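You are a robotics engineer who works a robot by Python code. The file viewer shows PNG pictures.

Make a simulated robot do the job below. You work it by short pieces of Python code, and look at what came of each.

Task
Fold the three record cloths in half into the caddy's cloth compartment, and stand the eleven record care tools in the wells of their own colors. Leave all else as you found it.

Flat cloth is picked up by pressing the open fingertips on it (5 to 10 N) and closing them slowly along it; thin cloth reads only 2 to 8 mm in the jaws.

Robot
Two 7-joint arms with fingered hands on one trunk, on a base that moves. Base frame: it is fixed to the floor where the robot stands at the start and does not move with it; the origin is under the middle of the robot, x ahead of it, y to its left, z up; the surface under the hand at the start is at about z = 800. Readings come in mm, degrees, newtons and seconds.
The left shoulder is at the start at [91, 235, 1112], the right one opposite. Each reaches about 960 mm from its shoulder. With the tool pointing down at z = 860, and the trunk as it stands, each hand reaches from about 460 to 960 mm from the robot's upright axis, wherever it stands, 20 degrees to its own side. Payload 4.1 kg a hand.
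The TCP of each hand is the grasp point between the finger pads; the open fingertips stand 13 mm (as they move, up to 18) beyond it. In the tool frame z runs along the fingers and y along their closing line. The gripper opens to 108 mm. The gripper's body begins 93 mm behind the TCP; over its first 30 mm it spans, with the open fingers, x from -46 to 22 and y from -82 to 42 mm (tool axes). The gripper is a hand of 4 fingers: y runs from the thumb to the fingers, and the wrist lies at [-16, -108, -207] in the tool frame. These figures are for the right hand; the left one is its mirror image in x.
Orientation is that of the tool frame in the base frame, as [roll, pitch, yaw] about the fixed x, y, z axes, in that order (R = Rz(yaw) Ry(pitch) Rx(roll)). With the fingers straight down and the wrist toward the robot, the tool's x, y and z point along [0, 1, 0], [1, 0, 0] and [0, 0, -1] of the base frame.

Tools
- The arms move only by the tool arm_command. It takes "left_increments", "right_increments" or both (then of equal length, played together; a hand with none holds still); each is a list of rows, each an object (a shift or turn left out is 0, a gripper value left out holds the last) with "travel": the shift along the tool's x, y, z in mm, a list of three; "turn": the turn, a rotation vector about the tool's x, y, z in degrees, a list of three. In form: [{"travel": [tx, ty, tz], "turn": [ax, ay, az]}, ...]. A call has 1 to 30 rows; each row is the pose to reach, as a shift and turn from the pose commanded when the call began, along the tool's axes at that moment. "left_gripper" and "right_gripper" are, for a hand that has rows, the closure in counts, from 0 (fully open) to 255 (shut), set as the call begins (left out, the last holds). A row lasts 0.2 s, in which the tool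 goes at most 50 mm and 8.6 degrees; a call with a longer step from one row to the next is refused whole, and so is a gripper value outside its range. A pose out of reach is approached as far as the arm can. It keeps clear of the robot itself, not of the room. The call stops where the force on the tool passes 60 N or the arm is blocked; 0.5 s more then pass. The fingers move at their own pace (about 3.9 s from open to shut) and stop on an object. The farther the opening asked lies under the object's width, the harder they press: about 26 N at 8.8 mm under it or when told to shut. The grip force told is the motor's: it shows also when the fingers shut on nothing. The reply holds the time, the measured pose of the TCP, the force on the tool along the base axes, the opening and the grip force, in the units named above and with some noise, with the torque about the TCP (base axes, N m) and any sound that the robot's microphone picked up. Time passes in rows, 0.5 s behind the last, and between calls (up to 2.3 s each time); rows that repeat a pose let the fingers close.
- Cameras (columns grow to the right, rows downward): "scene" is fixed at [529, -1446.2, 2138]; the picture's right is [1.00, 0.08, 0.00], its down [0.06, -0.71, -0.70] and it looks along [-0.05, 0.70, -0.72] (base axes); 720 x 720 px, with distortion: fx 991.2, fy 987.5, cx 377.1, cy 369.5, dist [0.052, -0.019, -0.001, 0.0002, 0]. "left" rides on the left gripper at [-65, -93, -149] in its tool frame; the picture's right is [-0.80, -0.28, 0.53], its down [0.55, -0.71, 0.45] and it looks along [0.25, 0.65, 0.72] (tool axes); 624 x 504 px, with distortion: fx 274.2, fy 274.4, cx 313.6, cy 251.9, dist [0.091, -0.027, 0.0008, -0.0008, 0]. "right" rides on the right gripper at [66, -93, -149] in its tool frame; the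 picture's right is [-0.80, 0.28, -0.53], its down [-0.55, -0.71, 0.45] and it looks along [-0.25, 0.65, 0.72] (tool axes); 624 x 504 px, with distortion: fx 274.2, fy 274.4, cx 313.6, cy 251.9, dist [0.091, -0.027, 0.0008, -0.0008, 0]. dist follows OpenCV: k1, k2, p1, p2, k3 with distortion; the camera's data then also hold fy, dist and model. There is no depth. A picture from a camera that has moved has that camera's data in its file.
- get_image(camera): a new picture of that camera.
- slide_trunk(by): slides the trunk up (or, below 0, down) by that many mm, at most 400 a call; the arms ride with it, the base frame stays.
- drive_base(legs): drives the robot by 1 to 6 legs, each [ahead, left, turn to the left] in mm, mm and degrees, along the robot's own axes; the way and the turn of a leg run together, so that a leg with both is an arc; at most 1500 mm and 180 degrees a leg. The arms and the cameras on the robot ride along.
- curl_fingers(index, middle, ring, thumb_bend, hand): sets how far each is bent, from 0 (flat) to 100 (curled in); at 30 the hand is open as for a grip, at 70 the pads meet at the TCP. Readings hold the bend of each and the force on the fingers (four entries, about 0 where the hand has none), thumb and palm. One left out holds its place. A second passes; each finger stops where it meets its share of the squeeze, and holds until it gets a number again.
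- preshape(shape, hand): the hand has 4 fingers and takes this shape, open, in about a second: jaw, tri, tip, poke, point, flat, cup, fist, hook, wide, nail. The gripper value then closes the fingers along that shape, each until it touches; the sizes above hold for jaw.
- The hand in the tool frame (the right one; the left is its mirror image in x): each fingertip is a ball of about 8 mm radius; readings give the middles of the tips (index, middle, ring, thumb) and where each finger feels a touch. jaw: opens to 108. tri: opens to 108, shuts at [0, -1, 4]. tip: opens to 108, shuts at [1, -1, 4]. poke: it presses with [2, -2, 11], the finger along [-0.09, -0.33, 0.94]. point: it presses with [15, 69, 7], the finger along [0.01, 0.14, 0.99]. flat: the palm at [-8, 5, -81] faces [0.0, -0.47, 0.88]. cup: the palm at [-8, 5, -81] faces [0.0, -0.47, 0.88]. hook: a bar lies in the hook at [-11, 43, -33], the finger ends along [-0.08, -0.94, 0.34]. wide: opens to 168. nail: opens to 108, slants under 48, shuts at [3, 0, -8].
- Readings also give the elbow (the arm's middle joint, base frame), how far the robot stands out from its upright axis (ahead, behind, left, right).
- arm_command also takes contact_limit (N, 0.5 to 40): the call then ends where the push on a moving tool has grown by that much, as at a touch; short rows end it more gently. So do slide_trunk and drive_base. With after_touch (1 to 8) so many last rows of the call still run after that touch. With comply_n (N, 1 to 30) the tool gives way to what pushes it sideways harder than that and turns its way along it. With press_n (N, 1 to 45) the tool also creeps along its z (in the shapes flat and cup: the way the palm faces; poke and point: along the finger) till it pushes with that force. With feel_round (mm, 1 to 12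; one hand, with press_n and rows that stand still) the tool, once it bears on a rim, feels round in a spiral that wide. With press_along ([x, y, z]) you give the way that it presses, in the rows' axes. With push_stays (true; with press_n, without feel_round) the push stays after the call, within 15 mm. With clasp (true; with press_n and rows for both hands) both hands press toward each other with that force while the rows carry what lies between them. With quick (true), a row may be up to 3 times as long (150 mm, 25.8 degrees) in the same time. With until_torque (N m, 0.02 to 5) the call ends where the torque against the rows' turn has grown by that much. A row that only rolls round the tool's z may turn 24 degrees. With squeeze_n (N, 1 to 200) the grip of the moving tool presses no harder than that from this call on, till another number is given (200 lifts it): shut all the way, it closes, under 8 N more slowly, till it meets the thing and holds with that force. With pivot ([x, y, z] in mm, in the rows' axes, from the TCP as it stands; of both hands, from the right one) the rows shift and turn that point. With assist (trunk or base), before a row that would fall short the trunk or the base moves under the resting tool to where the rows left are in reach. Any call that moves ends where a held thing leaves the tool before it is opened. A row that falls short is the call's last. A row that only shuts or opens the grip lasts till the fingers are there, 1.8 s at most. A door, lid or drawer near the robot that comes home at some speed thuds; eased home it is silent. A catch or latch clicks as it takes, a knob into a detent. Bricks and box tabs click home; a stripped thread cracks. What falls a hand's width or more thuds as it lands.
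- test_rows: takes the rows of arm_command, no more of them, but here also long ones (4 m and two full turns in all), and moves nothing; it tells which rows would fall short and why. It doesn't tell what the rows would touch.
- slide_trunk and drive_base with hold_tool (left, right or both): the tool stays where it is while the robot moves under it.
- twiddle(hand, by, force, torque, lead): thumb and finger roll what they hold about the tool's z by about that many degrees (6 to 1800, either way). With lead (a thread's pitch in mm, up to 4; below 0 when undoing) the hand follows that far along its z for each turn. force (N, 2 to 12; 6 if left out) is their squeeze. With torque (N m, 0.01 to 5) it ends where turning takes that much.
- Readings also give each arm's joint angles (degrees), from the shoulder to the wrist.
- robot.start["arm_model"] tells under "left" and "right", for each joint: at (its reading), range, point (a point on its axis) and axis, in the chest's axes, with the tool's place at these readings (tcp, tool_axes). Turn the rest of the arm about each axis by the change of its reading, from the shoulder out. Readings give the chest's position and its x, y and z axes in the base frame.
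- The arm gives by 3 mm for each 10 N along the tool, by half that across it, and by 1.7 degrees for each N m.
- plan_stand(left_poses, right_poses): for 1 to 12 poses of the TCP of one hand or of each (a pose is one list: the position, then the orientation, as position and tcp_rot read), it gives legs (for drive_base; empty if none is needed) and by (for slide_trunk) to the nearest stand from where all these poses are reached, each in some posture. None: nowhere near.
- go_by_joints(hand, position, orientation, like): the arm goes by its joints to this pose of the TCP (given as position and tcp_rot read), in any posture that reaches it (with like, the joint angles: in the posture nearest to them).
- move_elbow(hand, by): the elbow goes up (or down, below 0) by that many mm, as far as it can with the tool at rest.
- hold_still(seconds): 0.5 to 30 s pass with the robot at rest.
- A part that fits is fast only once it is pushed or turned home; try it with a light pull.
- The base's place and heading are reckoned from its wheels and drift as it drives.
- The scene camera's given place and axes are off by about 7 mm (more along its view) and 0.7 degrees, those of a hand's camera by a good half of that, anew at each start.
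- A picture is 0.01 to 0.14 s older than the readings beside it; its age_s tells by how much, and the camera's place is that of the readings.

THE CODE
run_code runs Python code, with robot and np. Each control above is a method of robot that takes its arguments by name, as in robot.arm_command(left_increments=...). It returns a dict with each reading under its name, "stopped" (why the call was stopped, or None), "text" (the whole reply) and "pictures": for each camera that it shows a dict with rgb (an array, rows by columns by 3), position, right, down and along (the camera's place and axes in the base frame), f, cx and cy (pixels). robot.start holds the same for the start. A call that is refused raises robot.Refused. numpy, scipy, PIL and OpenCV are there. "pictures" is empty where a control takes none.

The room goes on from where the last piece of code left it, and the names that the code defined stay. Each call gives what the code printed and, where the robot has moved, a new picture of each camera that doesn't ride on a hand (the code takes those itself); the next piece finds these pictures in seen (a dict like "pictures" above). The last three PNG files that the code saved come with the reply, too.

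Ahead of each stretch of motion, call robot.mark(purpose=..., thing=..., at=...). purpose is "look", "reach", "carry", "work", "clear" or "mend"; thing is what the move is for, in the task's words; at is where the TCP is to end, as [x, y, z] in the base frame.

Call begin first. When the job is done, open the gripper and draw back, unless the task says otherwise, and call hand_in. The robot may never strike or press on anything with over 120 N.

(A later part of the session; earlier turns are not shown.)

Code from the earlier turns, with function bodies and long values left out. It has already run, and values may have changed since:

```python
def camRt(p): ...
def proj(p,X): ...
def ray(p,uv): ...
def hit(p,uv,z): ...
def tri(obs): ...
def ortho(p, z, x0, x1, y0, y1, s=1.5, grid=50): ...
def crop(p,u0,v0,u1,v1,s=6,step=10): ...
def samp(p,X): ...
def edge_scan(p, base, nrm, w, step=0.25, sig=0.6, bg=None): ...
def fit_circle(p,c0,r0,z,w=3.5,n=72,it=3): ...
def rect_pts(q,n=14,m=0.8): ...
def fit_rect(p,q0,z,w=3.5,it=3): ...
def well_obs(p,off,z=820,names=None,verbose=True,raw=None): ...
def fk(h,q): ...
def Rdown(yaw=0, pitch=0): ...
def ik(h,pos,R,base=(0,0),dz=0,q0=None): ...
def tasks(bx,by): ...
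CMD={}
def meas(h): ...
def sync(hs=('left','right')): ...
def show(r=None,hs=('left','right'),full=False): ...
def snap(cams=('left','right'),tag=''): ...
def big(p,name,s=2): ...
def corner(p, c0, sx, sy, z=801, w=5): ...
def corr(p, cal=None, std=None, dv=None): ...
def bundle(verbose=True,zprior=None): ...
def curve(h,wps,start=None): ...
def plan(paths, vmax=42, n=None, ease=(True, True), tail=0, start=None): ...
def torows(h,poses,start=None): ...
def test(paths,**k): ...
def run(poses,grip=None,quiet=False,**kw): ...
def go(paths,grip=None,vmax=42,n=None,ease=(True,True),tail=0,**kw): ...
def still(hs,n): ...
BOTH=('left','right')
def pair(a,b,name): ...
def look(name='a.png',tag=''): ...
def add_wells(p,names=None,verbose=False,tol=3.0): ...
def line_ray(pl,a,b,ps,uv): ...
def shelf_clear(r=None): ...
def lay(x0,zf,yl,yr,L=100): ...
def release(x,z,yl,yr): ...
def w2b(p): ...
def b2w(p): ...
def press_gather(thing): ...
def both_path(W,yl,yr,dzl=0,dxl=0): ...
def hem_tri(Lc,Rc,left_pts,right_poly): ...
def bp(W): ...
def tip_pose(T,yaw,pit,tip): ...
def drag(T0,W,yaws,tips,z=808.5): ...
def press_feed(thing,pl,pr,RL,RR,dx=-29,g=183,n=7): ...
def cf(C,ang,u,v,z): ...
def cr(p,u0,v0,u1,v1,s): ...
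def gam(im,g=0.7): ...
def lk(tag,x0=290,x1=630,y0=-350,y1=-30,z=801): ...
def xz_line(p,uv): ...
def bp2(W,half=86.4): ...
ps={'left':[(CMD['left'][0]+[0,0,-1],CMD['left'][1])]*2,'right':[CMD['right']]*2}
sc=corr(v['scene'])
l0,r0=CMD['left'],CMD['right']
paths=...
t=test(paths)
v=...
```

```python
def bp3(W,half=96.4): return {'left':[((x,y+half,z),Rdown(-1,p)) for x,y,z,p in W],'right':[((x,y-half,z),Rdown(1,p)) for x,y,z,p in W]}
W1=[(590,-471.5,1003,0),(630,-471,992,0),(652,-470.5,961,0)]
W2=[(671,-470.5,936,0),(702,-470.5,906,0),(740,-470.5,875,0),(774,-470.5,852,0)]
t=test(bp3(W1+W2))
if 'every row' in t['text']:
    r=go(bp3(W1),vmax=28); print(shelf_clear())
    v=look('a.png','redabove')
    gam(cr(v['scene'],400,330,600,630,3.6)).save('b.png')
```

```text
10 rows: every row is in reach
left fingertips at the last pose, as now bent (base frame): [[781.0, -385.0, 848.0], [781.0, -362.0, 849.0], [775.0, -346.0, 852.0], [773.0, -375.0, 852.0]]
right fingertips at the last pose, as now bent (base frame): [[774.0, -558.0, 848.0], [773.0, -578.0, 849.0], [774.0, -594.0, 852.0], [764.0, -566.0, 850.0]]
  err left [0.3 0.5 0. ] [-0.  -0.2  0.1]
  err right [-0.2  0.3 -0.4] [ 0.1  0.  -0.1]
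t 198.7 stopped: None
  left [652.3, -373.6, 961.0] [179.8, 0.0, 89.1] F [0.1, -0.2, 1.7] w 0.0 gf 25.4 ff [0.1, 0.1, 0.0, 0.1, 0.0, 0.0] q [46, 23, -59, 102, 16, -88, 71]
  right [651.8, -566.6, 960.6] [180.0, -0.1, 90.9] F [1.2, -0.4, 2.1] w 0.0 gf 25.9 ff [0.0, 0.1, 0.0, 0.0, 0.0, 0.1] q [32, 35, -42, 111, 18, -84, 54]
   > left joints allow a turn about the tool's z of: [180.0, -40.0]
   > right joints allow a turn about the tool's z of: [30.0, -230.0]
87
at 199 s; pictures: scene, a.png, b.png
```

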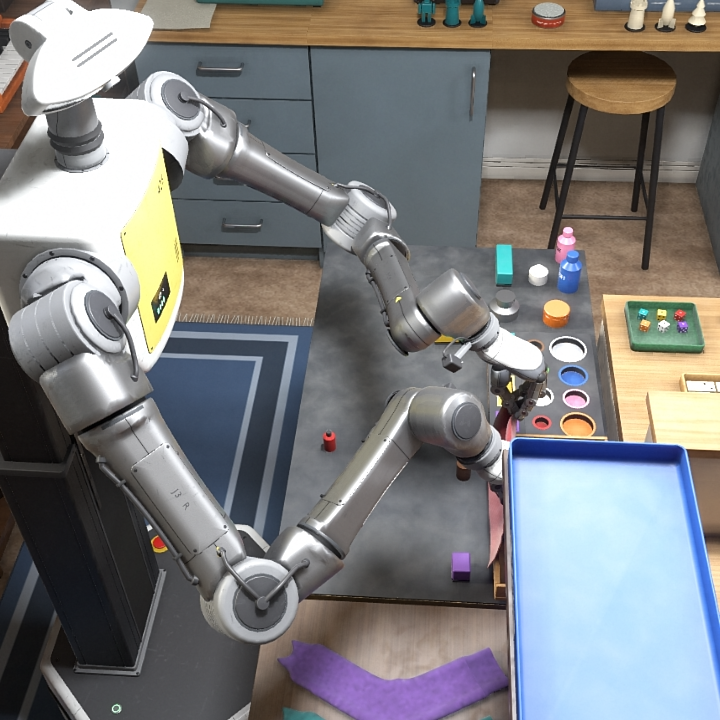

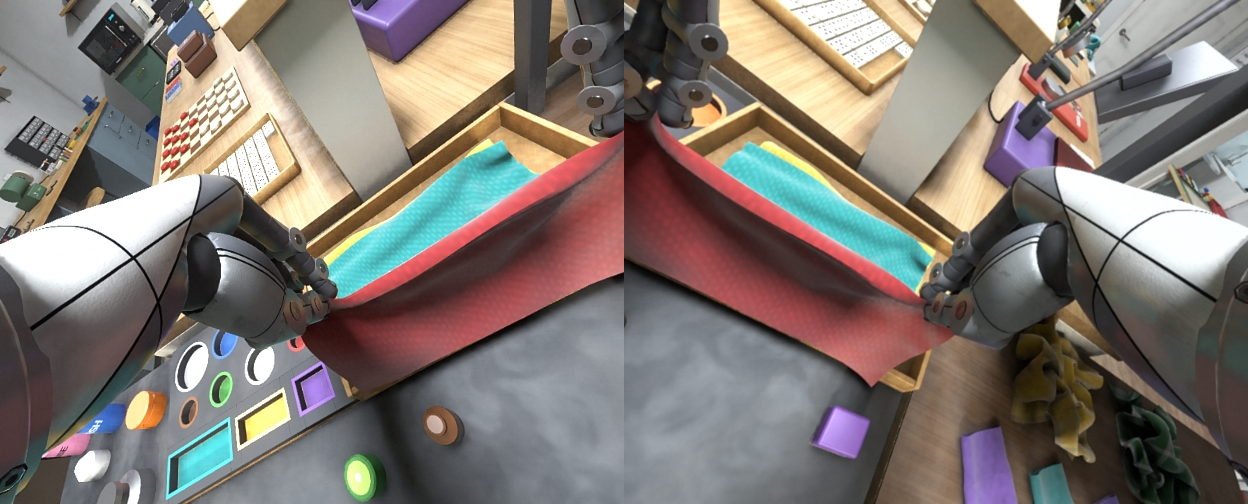

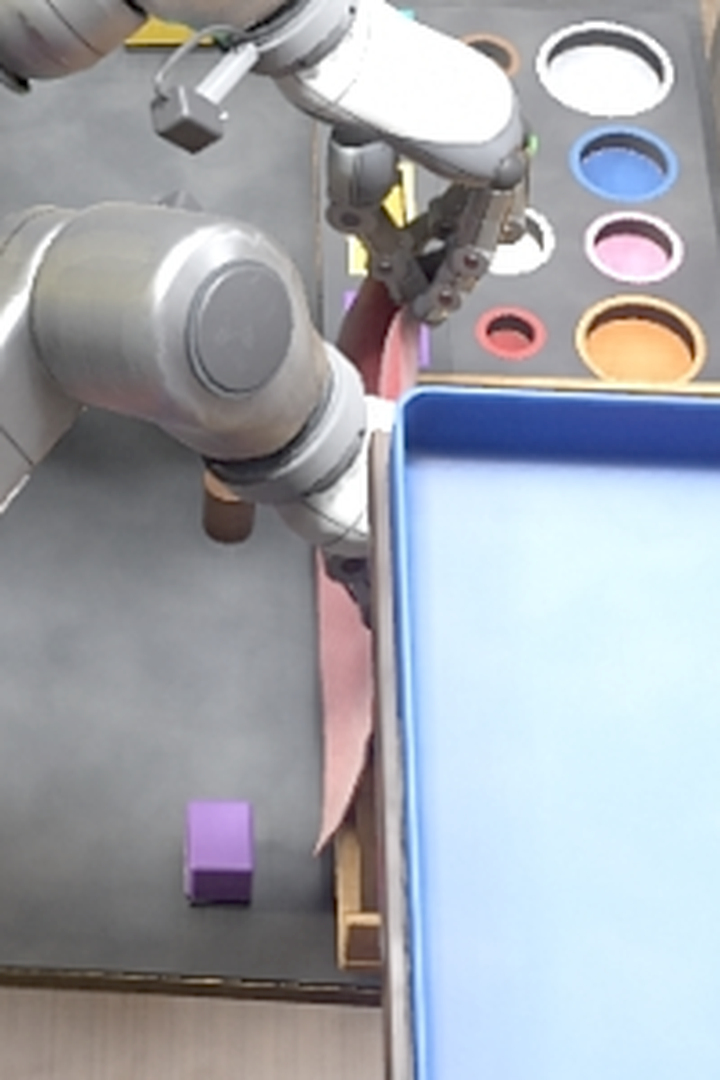

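```python
W2=[(682,-470.5,946,0),(713,-470.5,913,0),(746,-470.5,879,0),(777,-470.5,853,0)]
r=go(bp3(W2),vmax=22); print(shelf_clear())
v=look('a.png','redlay')
L=corr(v['left']); R_=corr(v['right'])
pair(ortho(L,817,610,850,-650,-300,s=2.4,grid=20),ortho(R_,817,610,850,-650,-300,s=2.4,grid=20),'b.png')
gam(cr(v['scene'],400,400,560,630,4.5)).save('c.png')
```

```text
err left [ 0.8  0.3 -0. ] [-0.  -0.2  0.1]
  err right [-0.2  0.2 -0.1] [ 0.  -0.  -0.1]
t 203.0 stopped: None
  left [777.8, -373.8, 853.0] [179.8, 0.0, 89.1] F [-1.0, -1.1, -0.2] w 0.0 gf 25.4 ff [0.0, 0.0, 0.0, 0.0, 0.0, 0.0] q [52, 13, -62, 60, 18, -58, 64]
  right [776.8, -566.7, 852.9] [180.0, 0.0, 90.9] F [-1.3, -1.4, 0.7] w 0.0 gf 25.8 ff [0.1, 0.1, 0.1, 0.0, 0.0, 0.0] q [41, 25, -46, 71, 19, -58, 48]
   > left joints allow a turn about the tool's z of: [50.0, -40.0]
   > right joints allow a turn about the tool's z of: [30.0, -70.0]
96
at 203 s; pictures: scene, a.png, b.png, c.png
```

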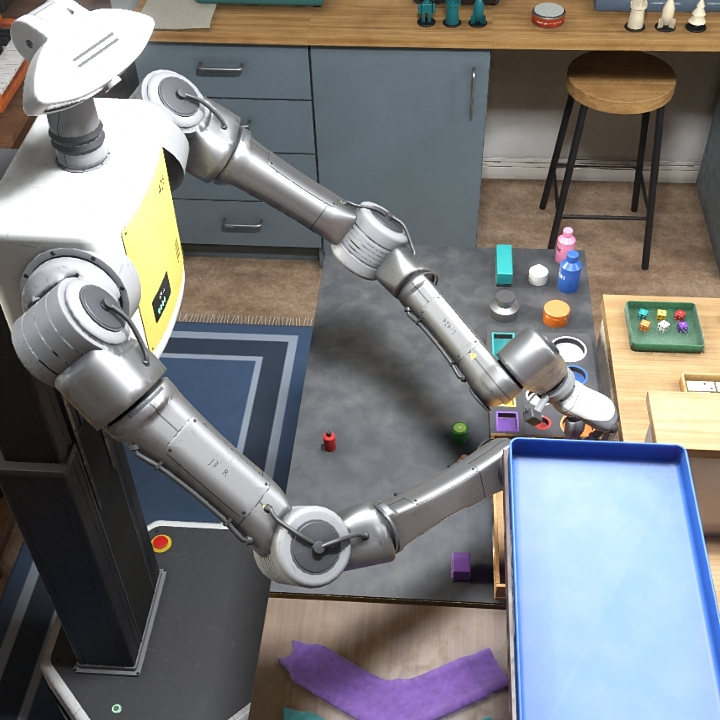

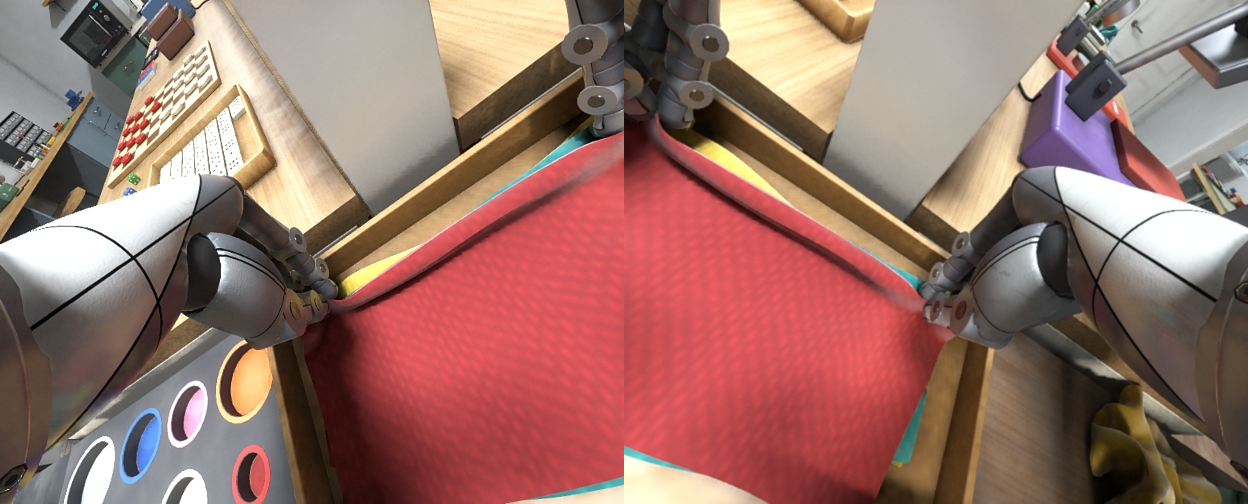

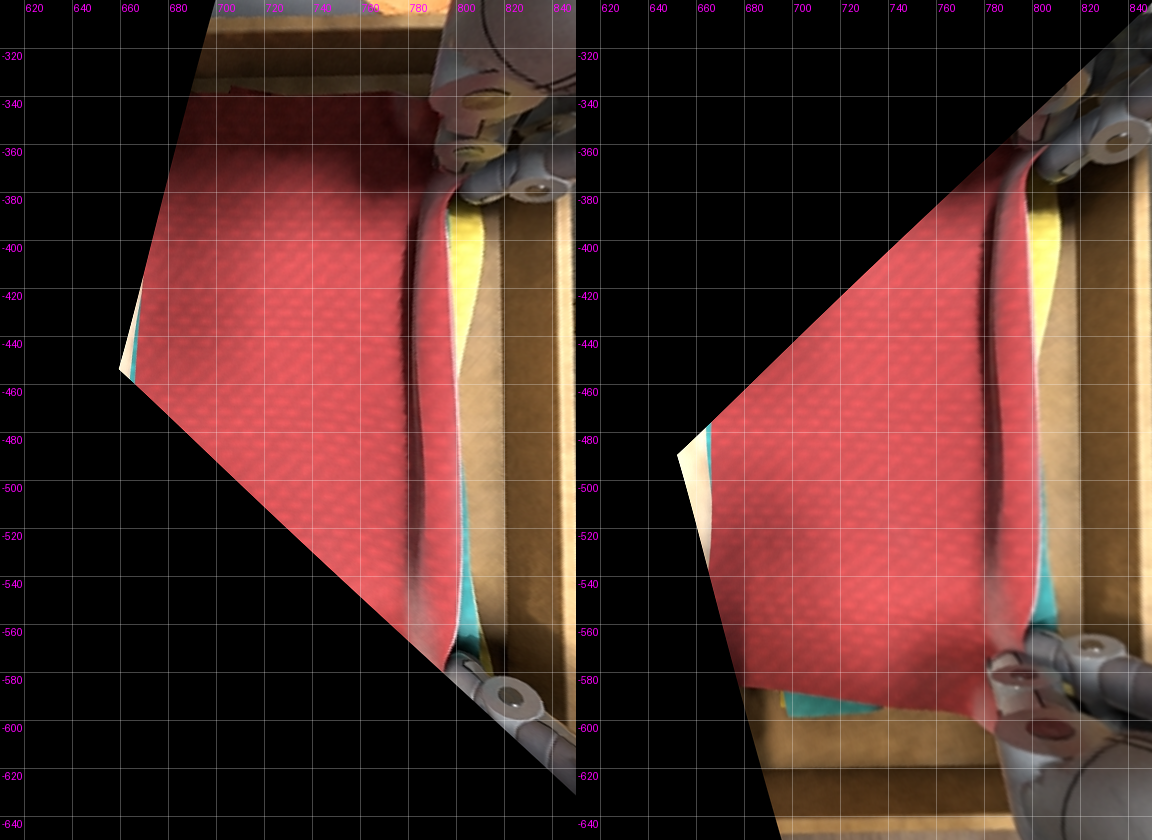

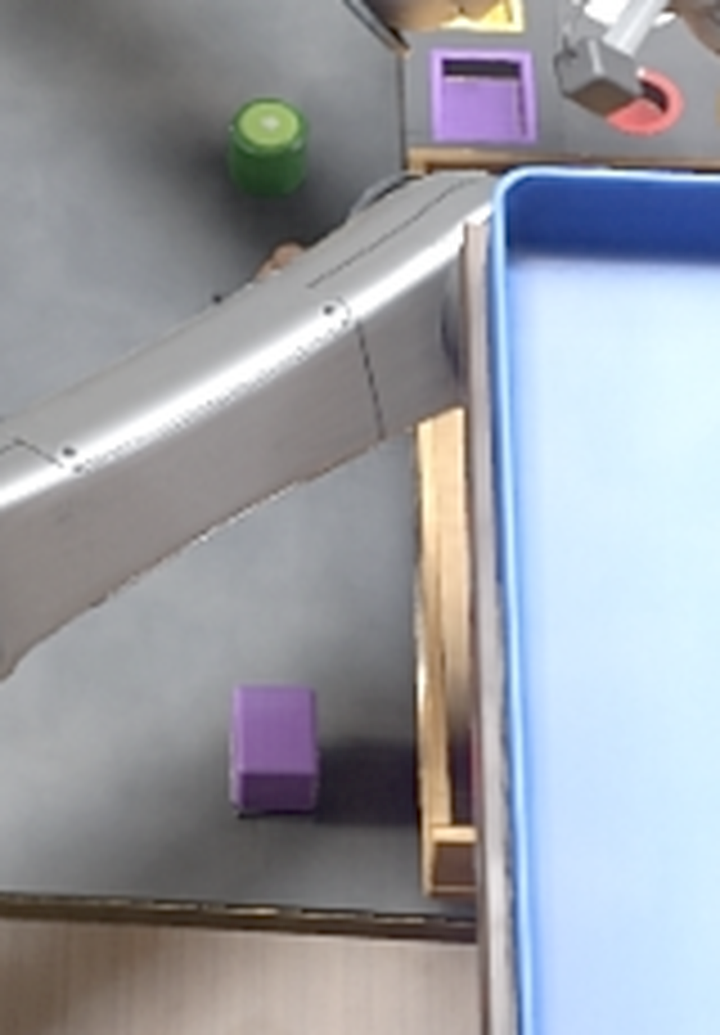

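```python
pair(gam(cr(v['left'],260,320,400,504,4.5),0.45),gam(cr(v['right'],220,320,360,504,4.5),0.5),'a.png')
gam(ortho(L,820,660,820,-380,-310,s=7,grid=20),0.45).save('b.png')
```

```text
at 203 s; pictures: a.png, b.png
```

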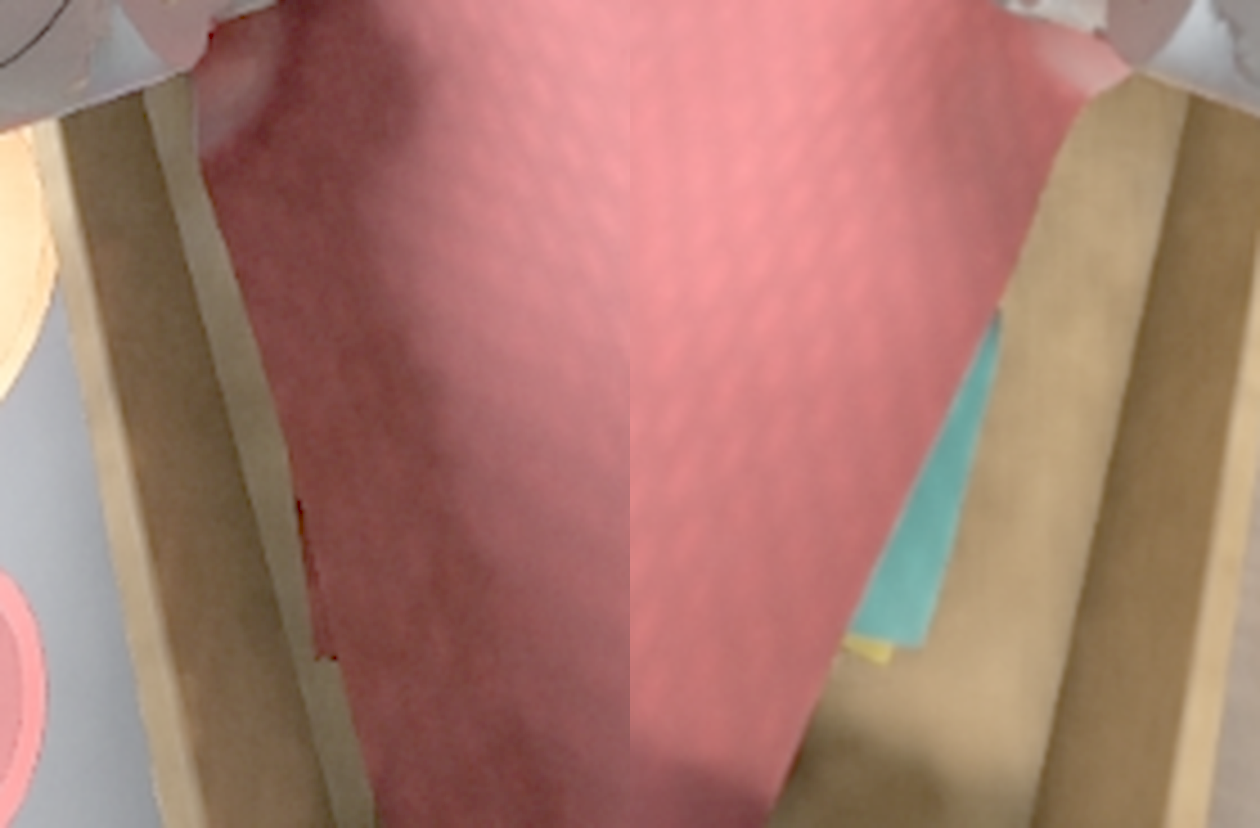

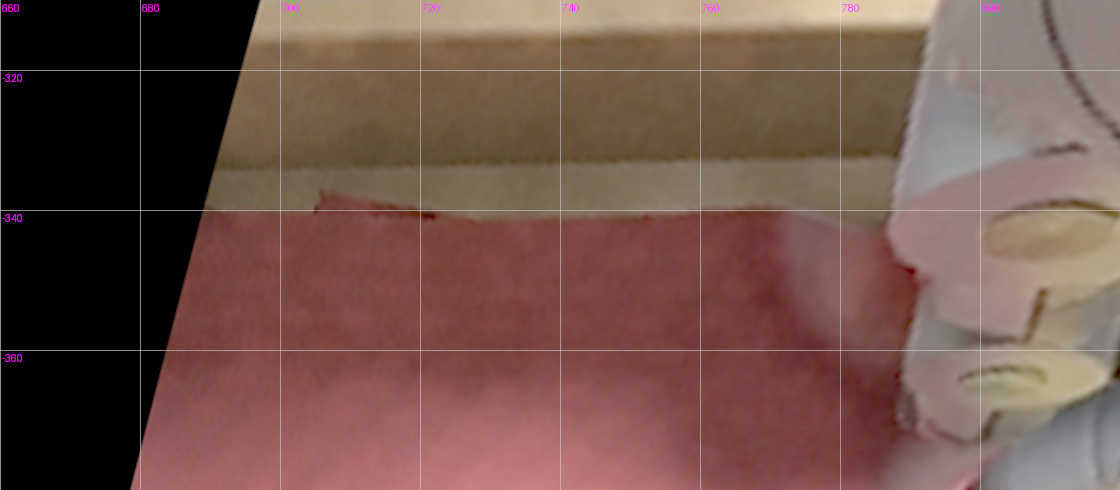

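```python
robot.mark(purpose='mend',thing='red record cloth',at=[674,-374,935])
r=go(bp3([(750,-470.5,882,0),(716,-470.5,915,0),(690,-470.5,934,0),(674,-470.5,935,0)]),vmax=24); print(shelf_clear())
v=look('a.png','redrelay1')
L=corr(v['left']); R_=corr(v['right'])
pair(gam(ortho(L,814,610,850,-650,-300,s=2.4,grid=20),0.6),gam(ortho(R_,814,610,850,-650,-300,s=2.4,grid=20),0.6),'b.png')
pair(gam(cr(v['left'],270,280,430,440,4.5),0.5),gam(cr(v['right'],190,280,350,440,4.5),0.5),'c.png')
```

```text
err left [0.4 0.3 0. ] [-0.  -0.2  0.1]
  err right [ 0.  -0.2  0.1] [ 0.1  0.  -0.1]
t 205.3 stopped: None
  left [674.4, -373.8, 935.0] [179.8, 0.0, 89.1] F [-0.1, -0.7, 0.5] w 0.0 gf 25.9 ff [0.0, 0.1, 0.0, 0.0, 0.0, 0.0] q [46, 22, -60, 96, 16, -82, 70]
  right [674.0, -567.1, 935.1] [180.0, -0.1, 90.9] F [1.8, -0.5, 2.4] w 0.0 gf 26.1 ff [0.0, 0.0, 0.0, 0.0, 0.0, 0.0] q [33, 33, -43, 104, 17, -78, 54]
   > left joints allow a turn about the tool's z of: [140.0, -40.0]
   > right joints allow a turn about the tool's z of: [30.0, -220.0]
70
at 205 s; pictures: scene, a.png, b.png, c.png
```

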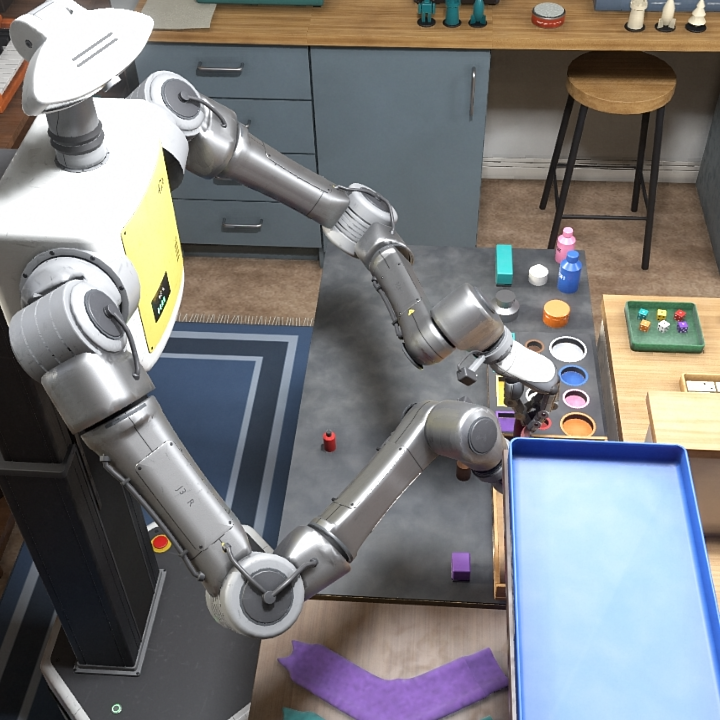

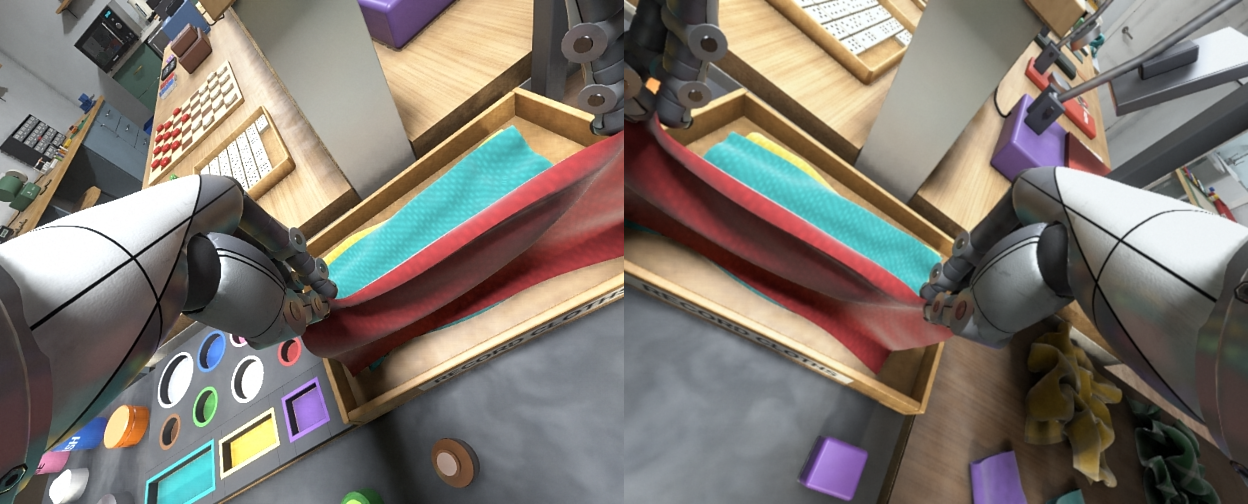

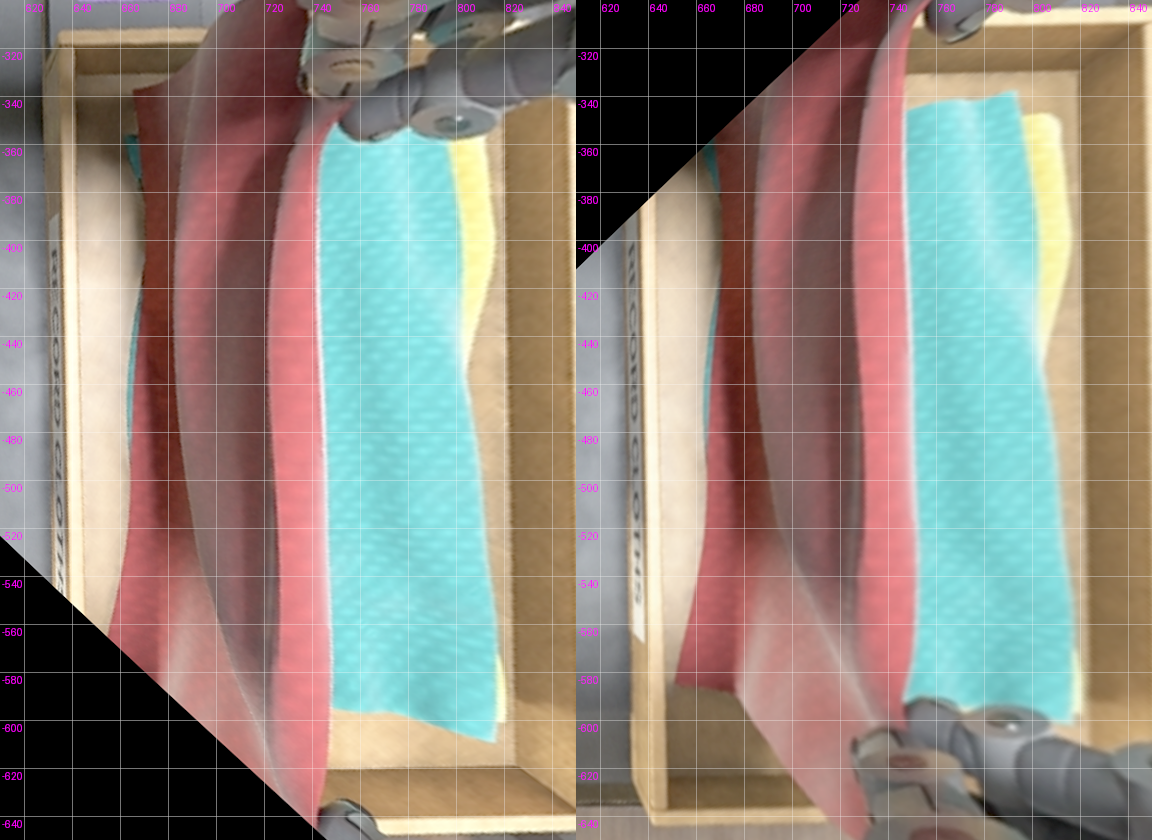

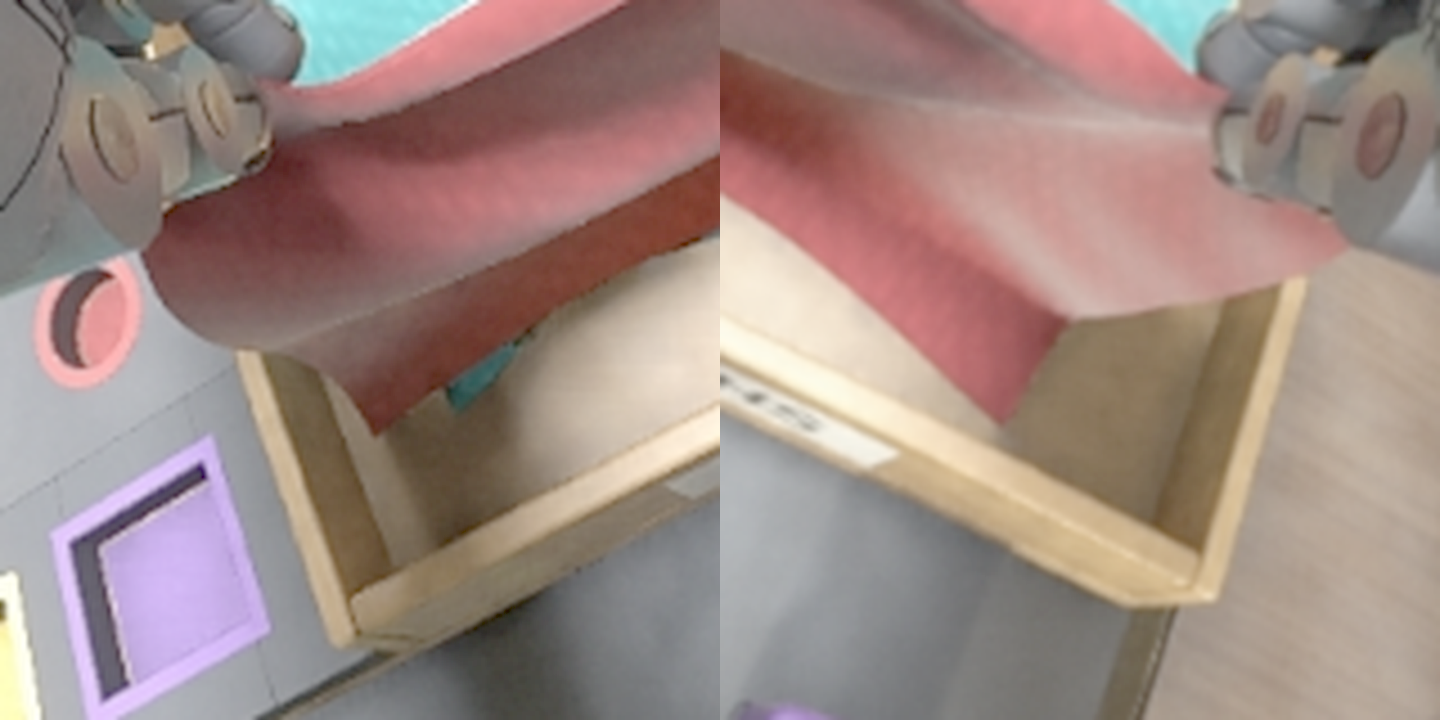

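```python
robot.mark(purpose='carry',thing='red record cloth',at=[771,-374,853])
r=go(bp3([(674,-470.5,921,0),(686,-470.5,907,0),(712,-470.5,886,0),(744,-470.5,866,0),(771,-470.5,853,0)]),vmax=20); print(shelf_clear())
v=look('a.png','redrelay2')
L=corr(v['left']); R_=corr(v['right'])
pair(gam(ortho(L,817,610,850,-650,-300,s=2.4,grid=20),0.6),gam(ortho(R_,817,610,850,-650,-300,s=2.4,grid=20),0.6),'b.png')
pair(gam(cr(v['left'],260,320,400,504,4.5),0.45),gam(cr(v['right'],220,320,360,504,4.5),0.5),'c.png')
```

```text
err left [1.4 0.3 0.1] [-0.  -0.1  0.1]
  err right [-0.1 -0.4  0.2] [ 0.  -0.  -0.1]
t 207.7 stopped: None
  left [772.4, -373.8, 853.1] [179.9, 0.0, 89.1] F [-1.7, 0.1, 0.7] w 0.0 gf 26.5 ff [0.0, 0.1, 0.1, 0.0, 0.0, 0.0] q [52, 13, -62, 62, 18, -59, 65]
  right [770.9, -567.3, 853.2] [180.0, 0.0, 90.9] F [0.7, -0.2, 1.0] w 0.0 gf 26.0 ff [0.1, 0.1, 0.0, 0.0, 0.0, 0.0] q [40, 25, -46, 72, 19, -59, 48]
   > left joints allow a turn about the tool's z of: [50.0, -40.0]
   > right joints allow a turn about the tool's z of: [30.0, -70.0]
96
at 208 s; pictures: scene, a.png, b.png, c.png
```

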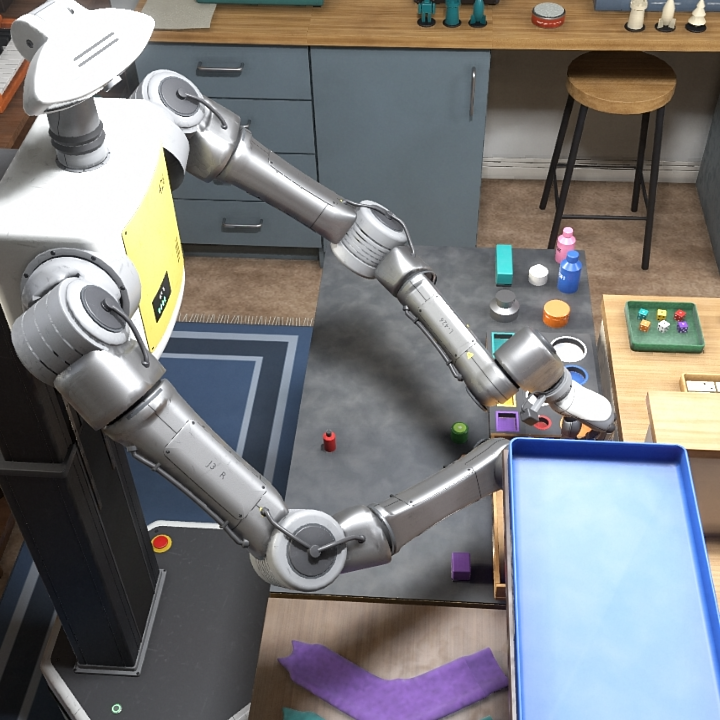

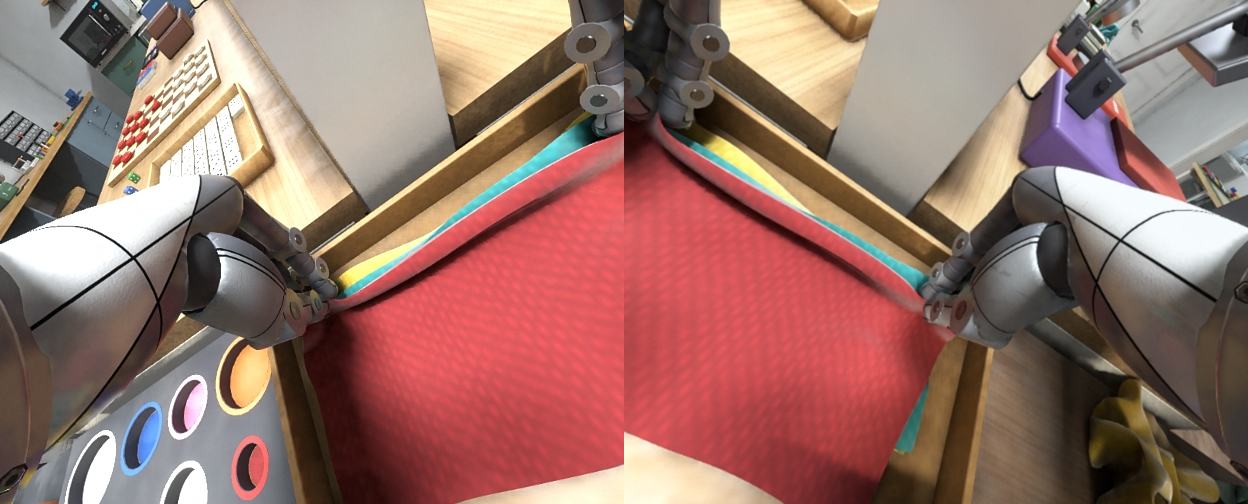

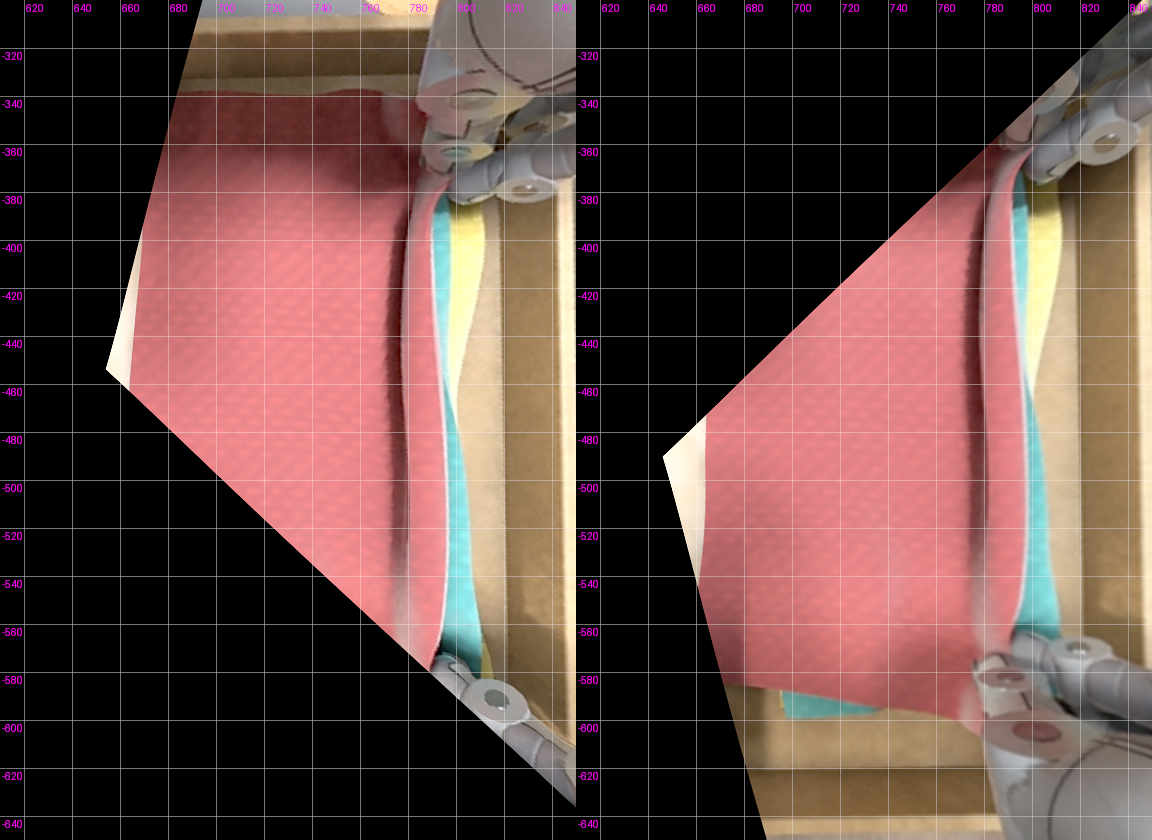

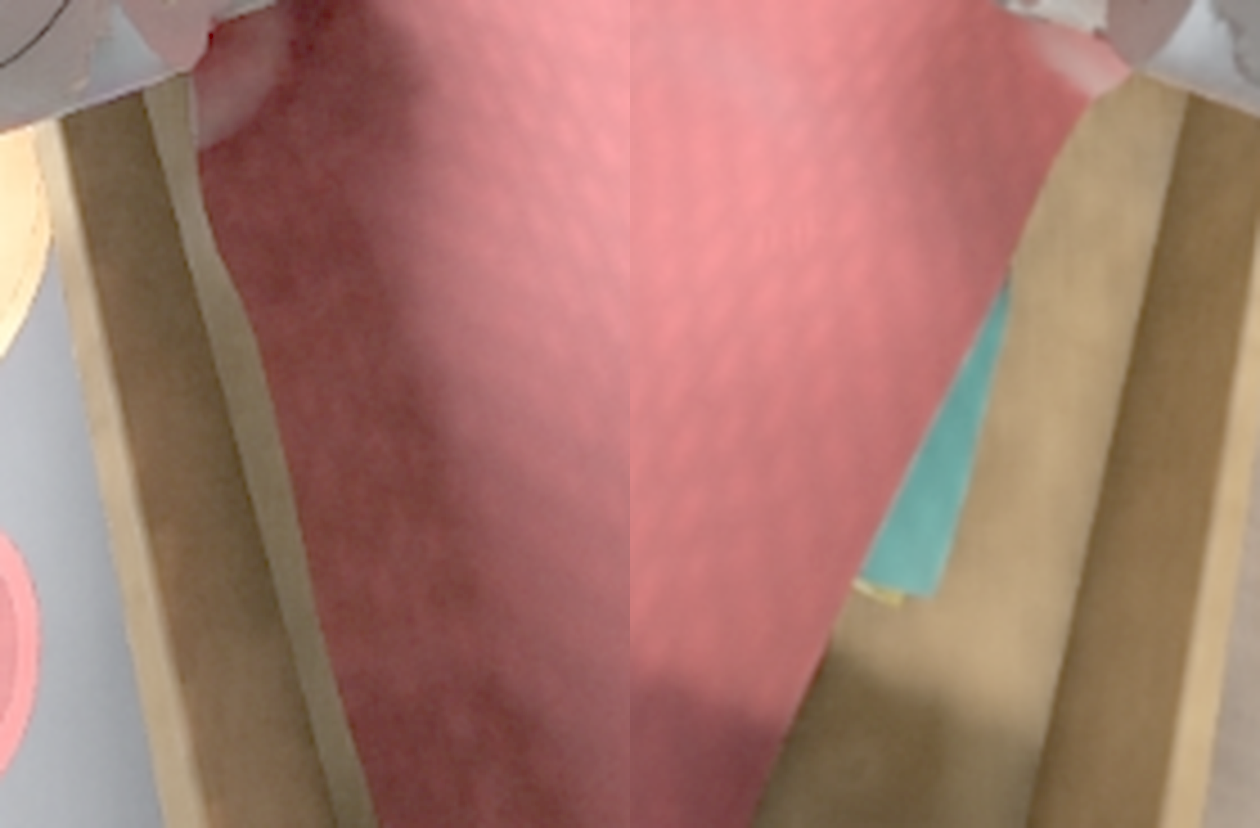

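```python
robot.mark(purpose='clear',thing='red record cloth',at=[660,-374,915])
r=run(still(BOTH,1),grip={'left':185,'right':185},quiet=True); show()
r=go(bp3([(769,-470.5,875,0),(743,-470.5,894,0),(650,-470.5,915,0)]),vmax=36); print(shelf_clear())
v=look('a.png','reddone')
L=corr(v['left']); R_=corr(v['right'])
pair(gam(ortho(L,820,610,850,-650,-300,s=2.4,grid=20),0.7),gam(ortho(R_,820,610,850,-650,-300,s=2.4,grid=20),0.7),'b.png')
```

```text
t 208.8 stopped: None
  left [772.1, -373.4, 853.1] [179.8, 0.0, 89.1] F [-1.6, 0.0, 0.6] w 30.0 gf 0.0 ff [0.0, 0.1, 0.0, 0.0, 0.1, 0.1] q [52, 13, -62, 62, 18, -59, 65]
  right [771.1, -567.1, 853.3] [180.0, 0.0, 90.9] F [0.4, -0.2, 1.3] w 29.7 gf 0.1 ff [0.0, 0.0, 0.0, 0.0, 0.1, 0.0] q [40, 25, -46, 72, 19, -59, 48]
   > left_mean force: [-1.61, 0.01, 0.62]
   > right_mean force: [0.36, -0.2, 1.23]
   > left joints allow a turn about the tool's z of: [50.0, -40.0]
   > right joints allow a turn about the tool's z of: [30.0, -70.0]
  err left [0.5 0.9 0.1] [-0.  -0.2  0.1]
  err right [-0.9  0.   0.5] [ 0.  -0.1 -0.1]
t 210.6 stopped: None
  left [650.5, -373.2, 915.1] [179.8, 0.0, 89.1] F [0.5, -0.6, 0.8] w 29.7 gf 0.1 ff [0.1, 0.0, 0.0, 0.0, 0.0, 0.0] q [43, 22, -61, 98, 12, -83, 72]
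  right [649.1, -566.9, 915.5] [179.9, 0.0, 90.9] F [0.7, -1.5, 1.9] w 29.7 gf 0.1 ff [0.0, 0.1, 0.1, 0.0, 0.1, 0.0] q [29, 33, -44, 107, 14, -78, 55]
   > left joints allow a turn about the tool's z of: [160.0, -40.0]
   > right joints allow a turn about the tool's z of: [30.0, -220.0]
97
at 211 s; pictures: scene, a.png, b.png
```

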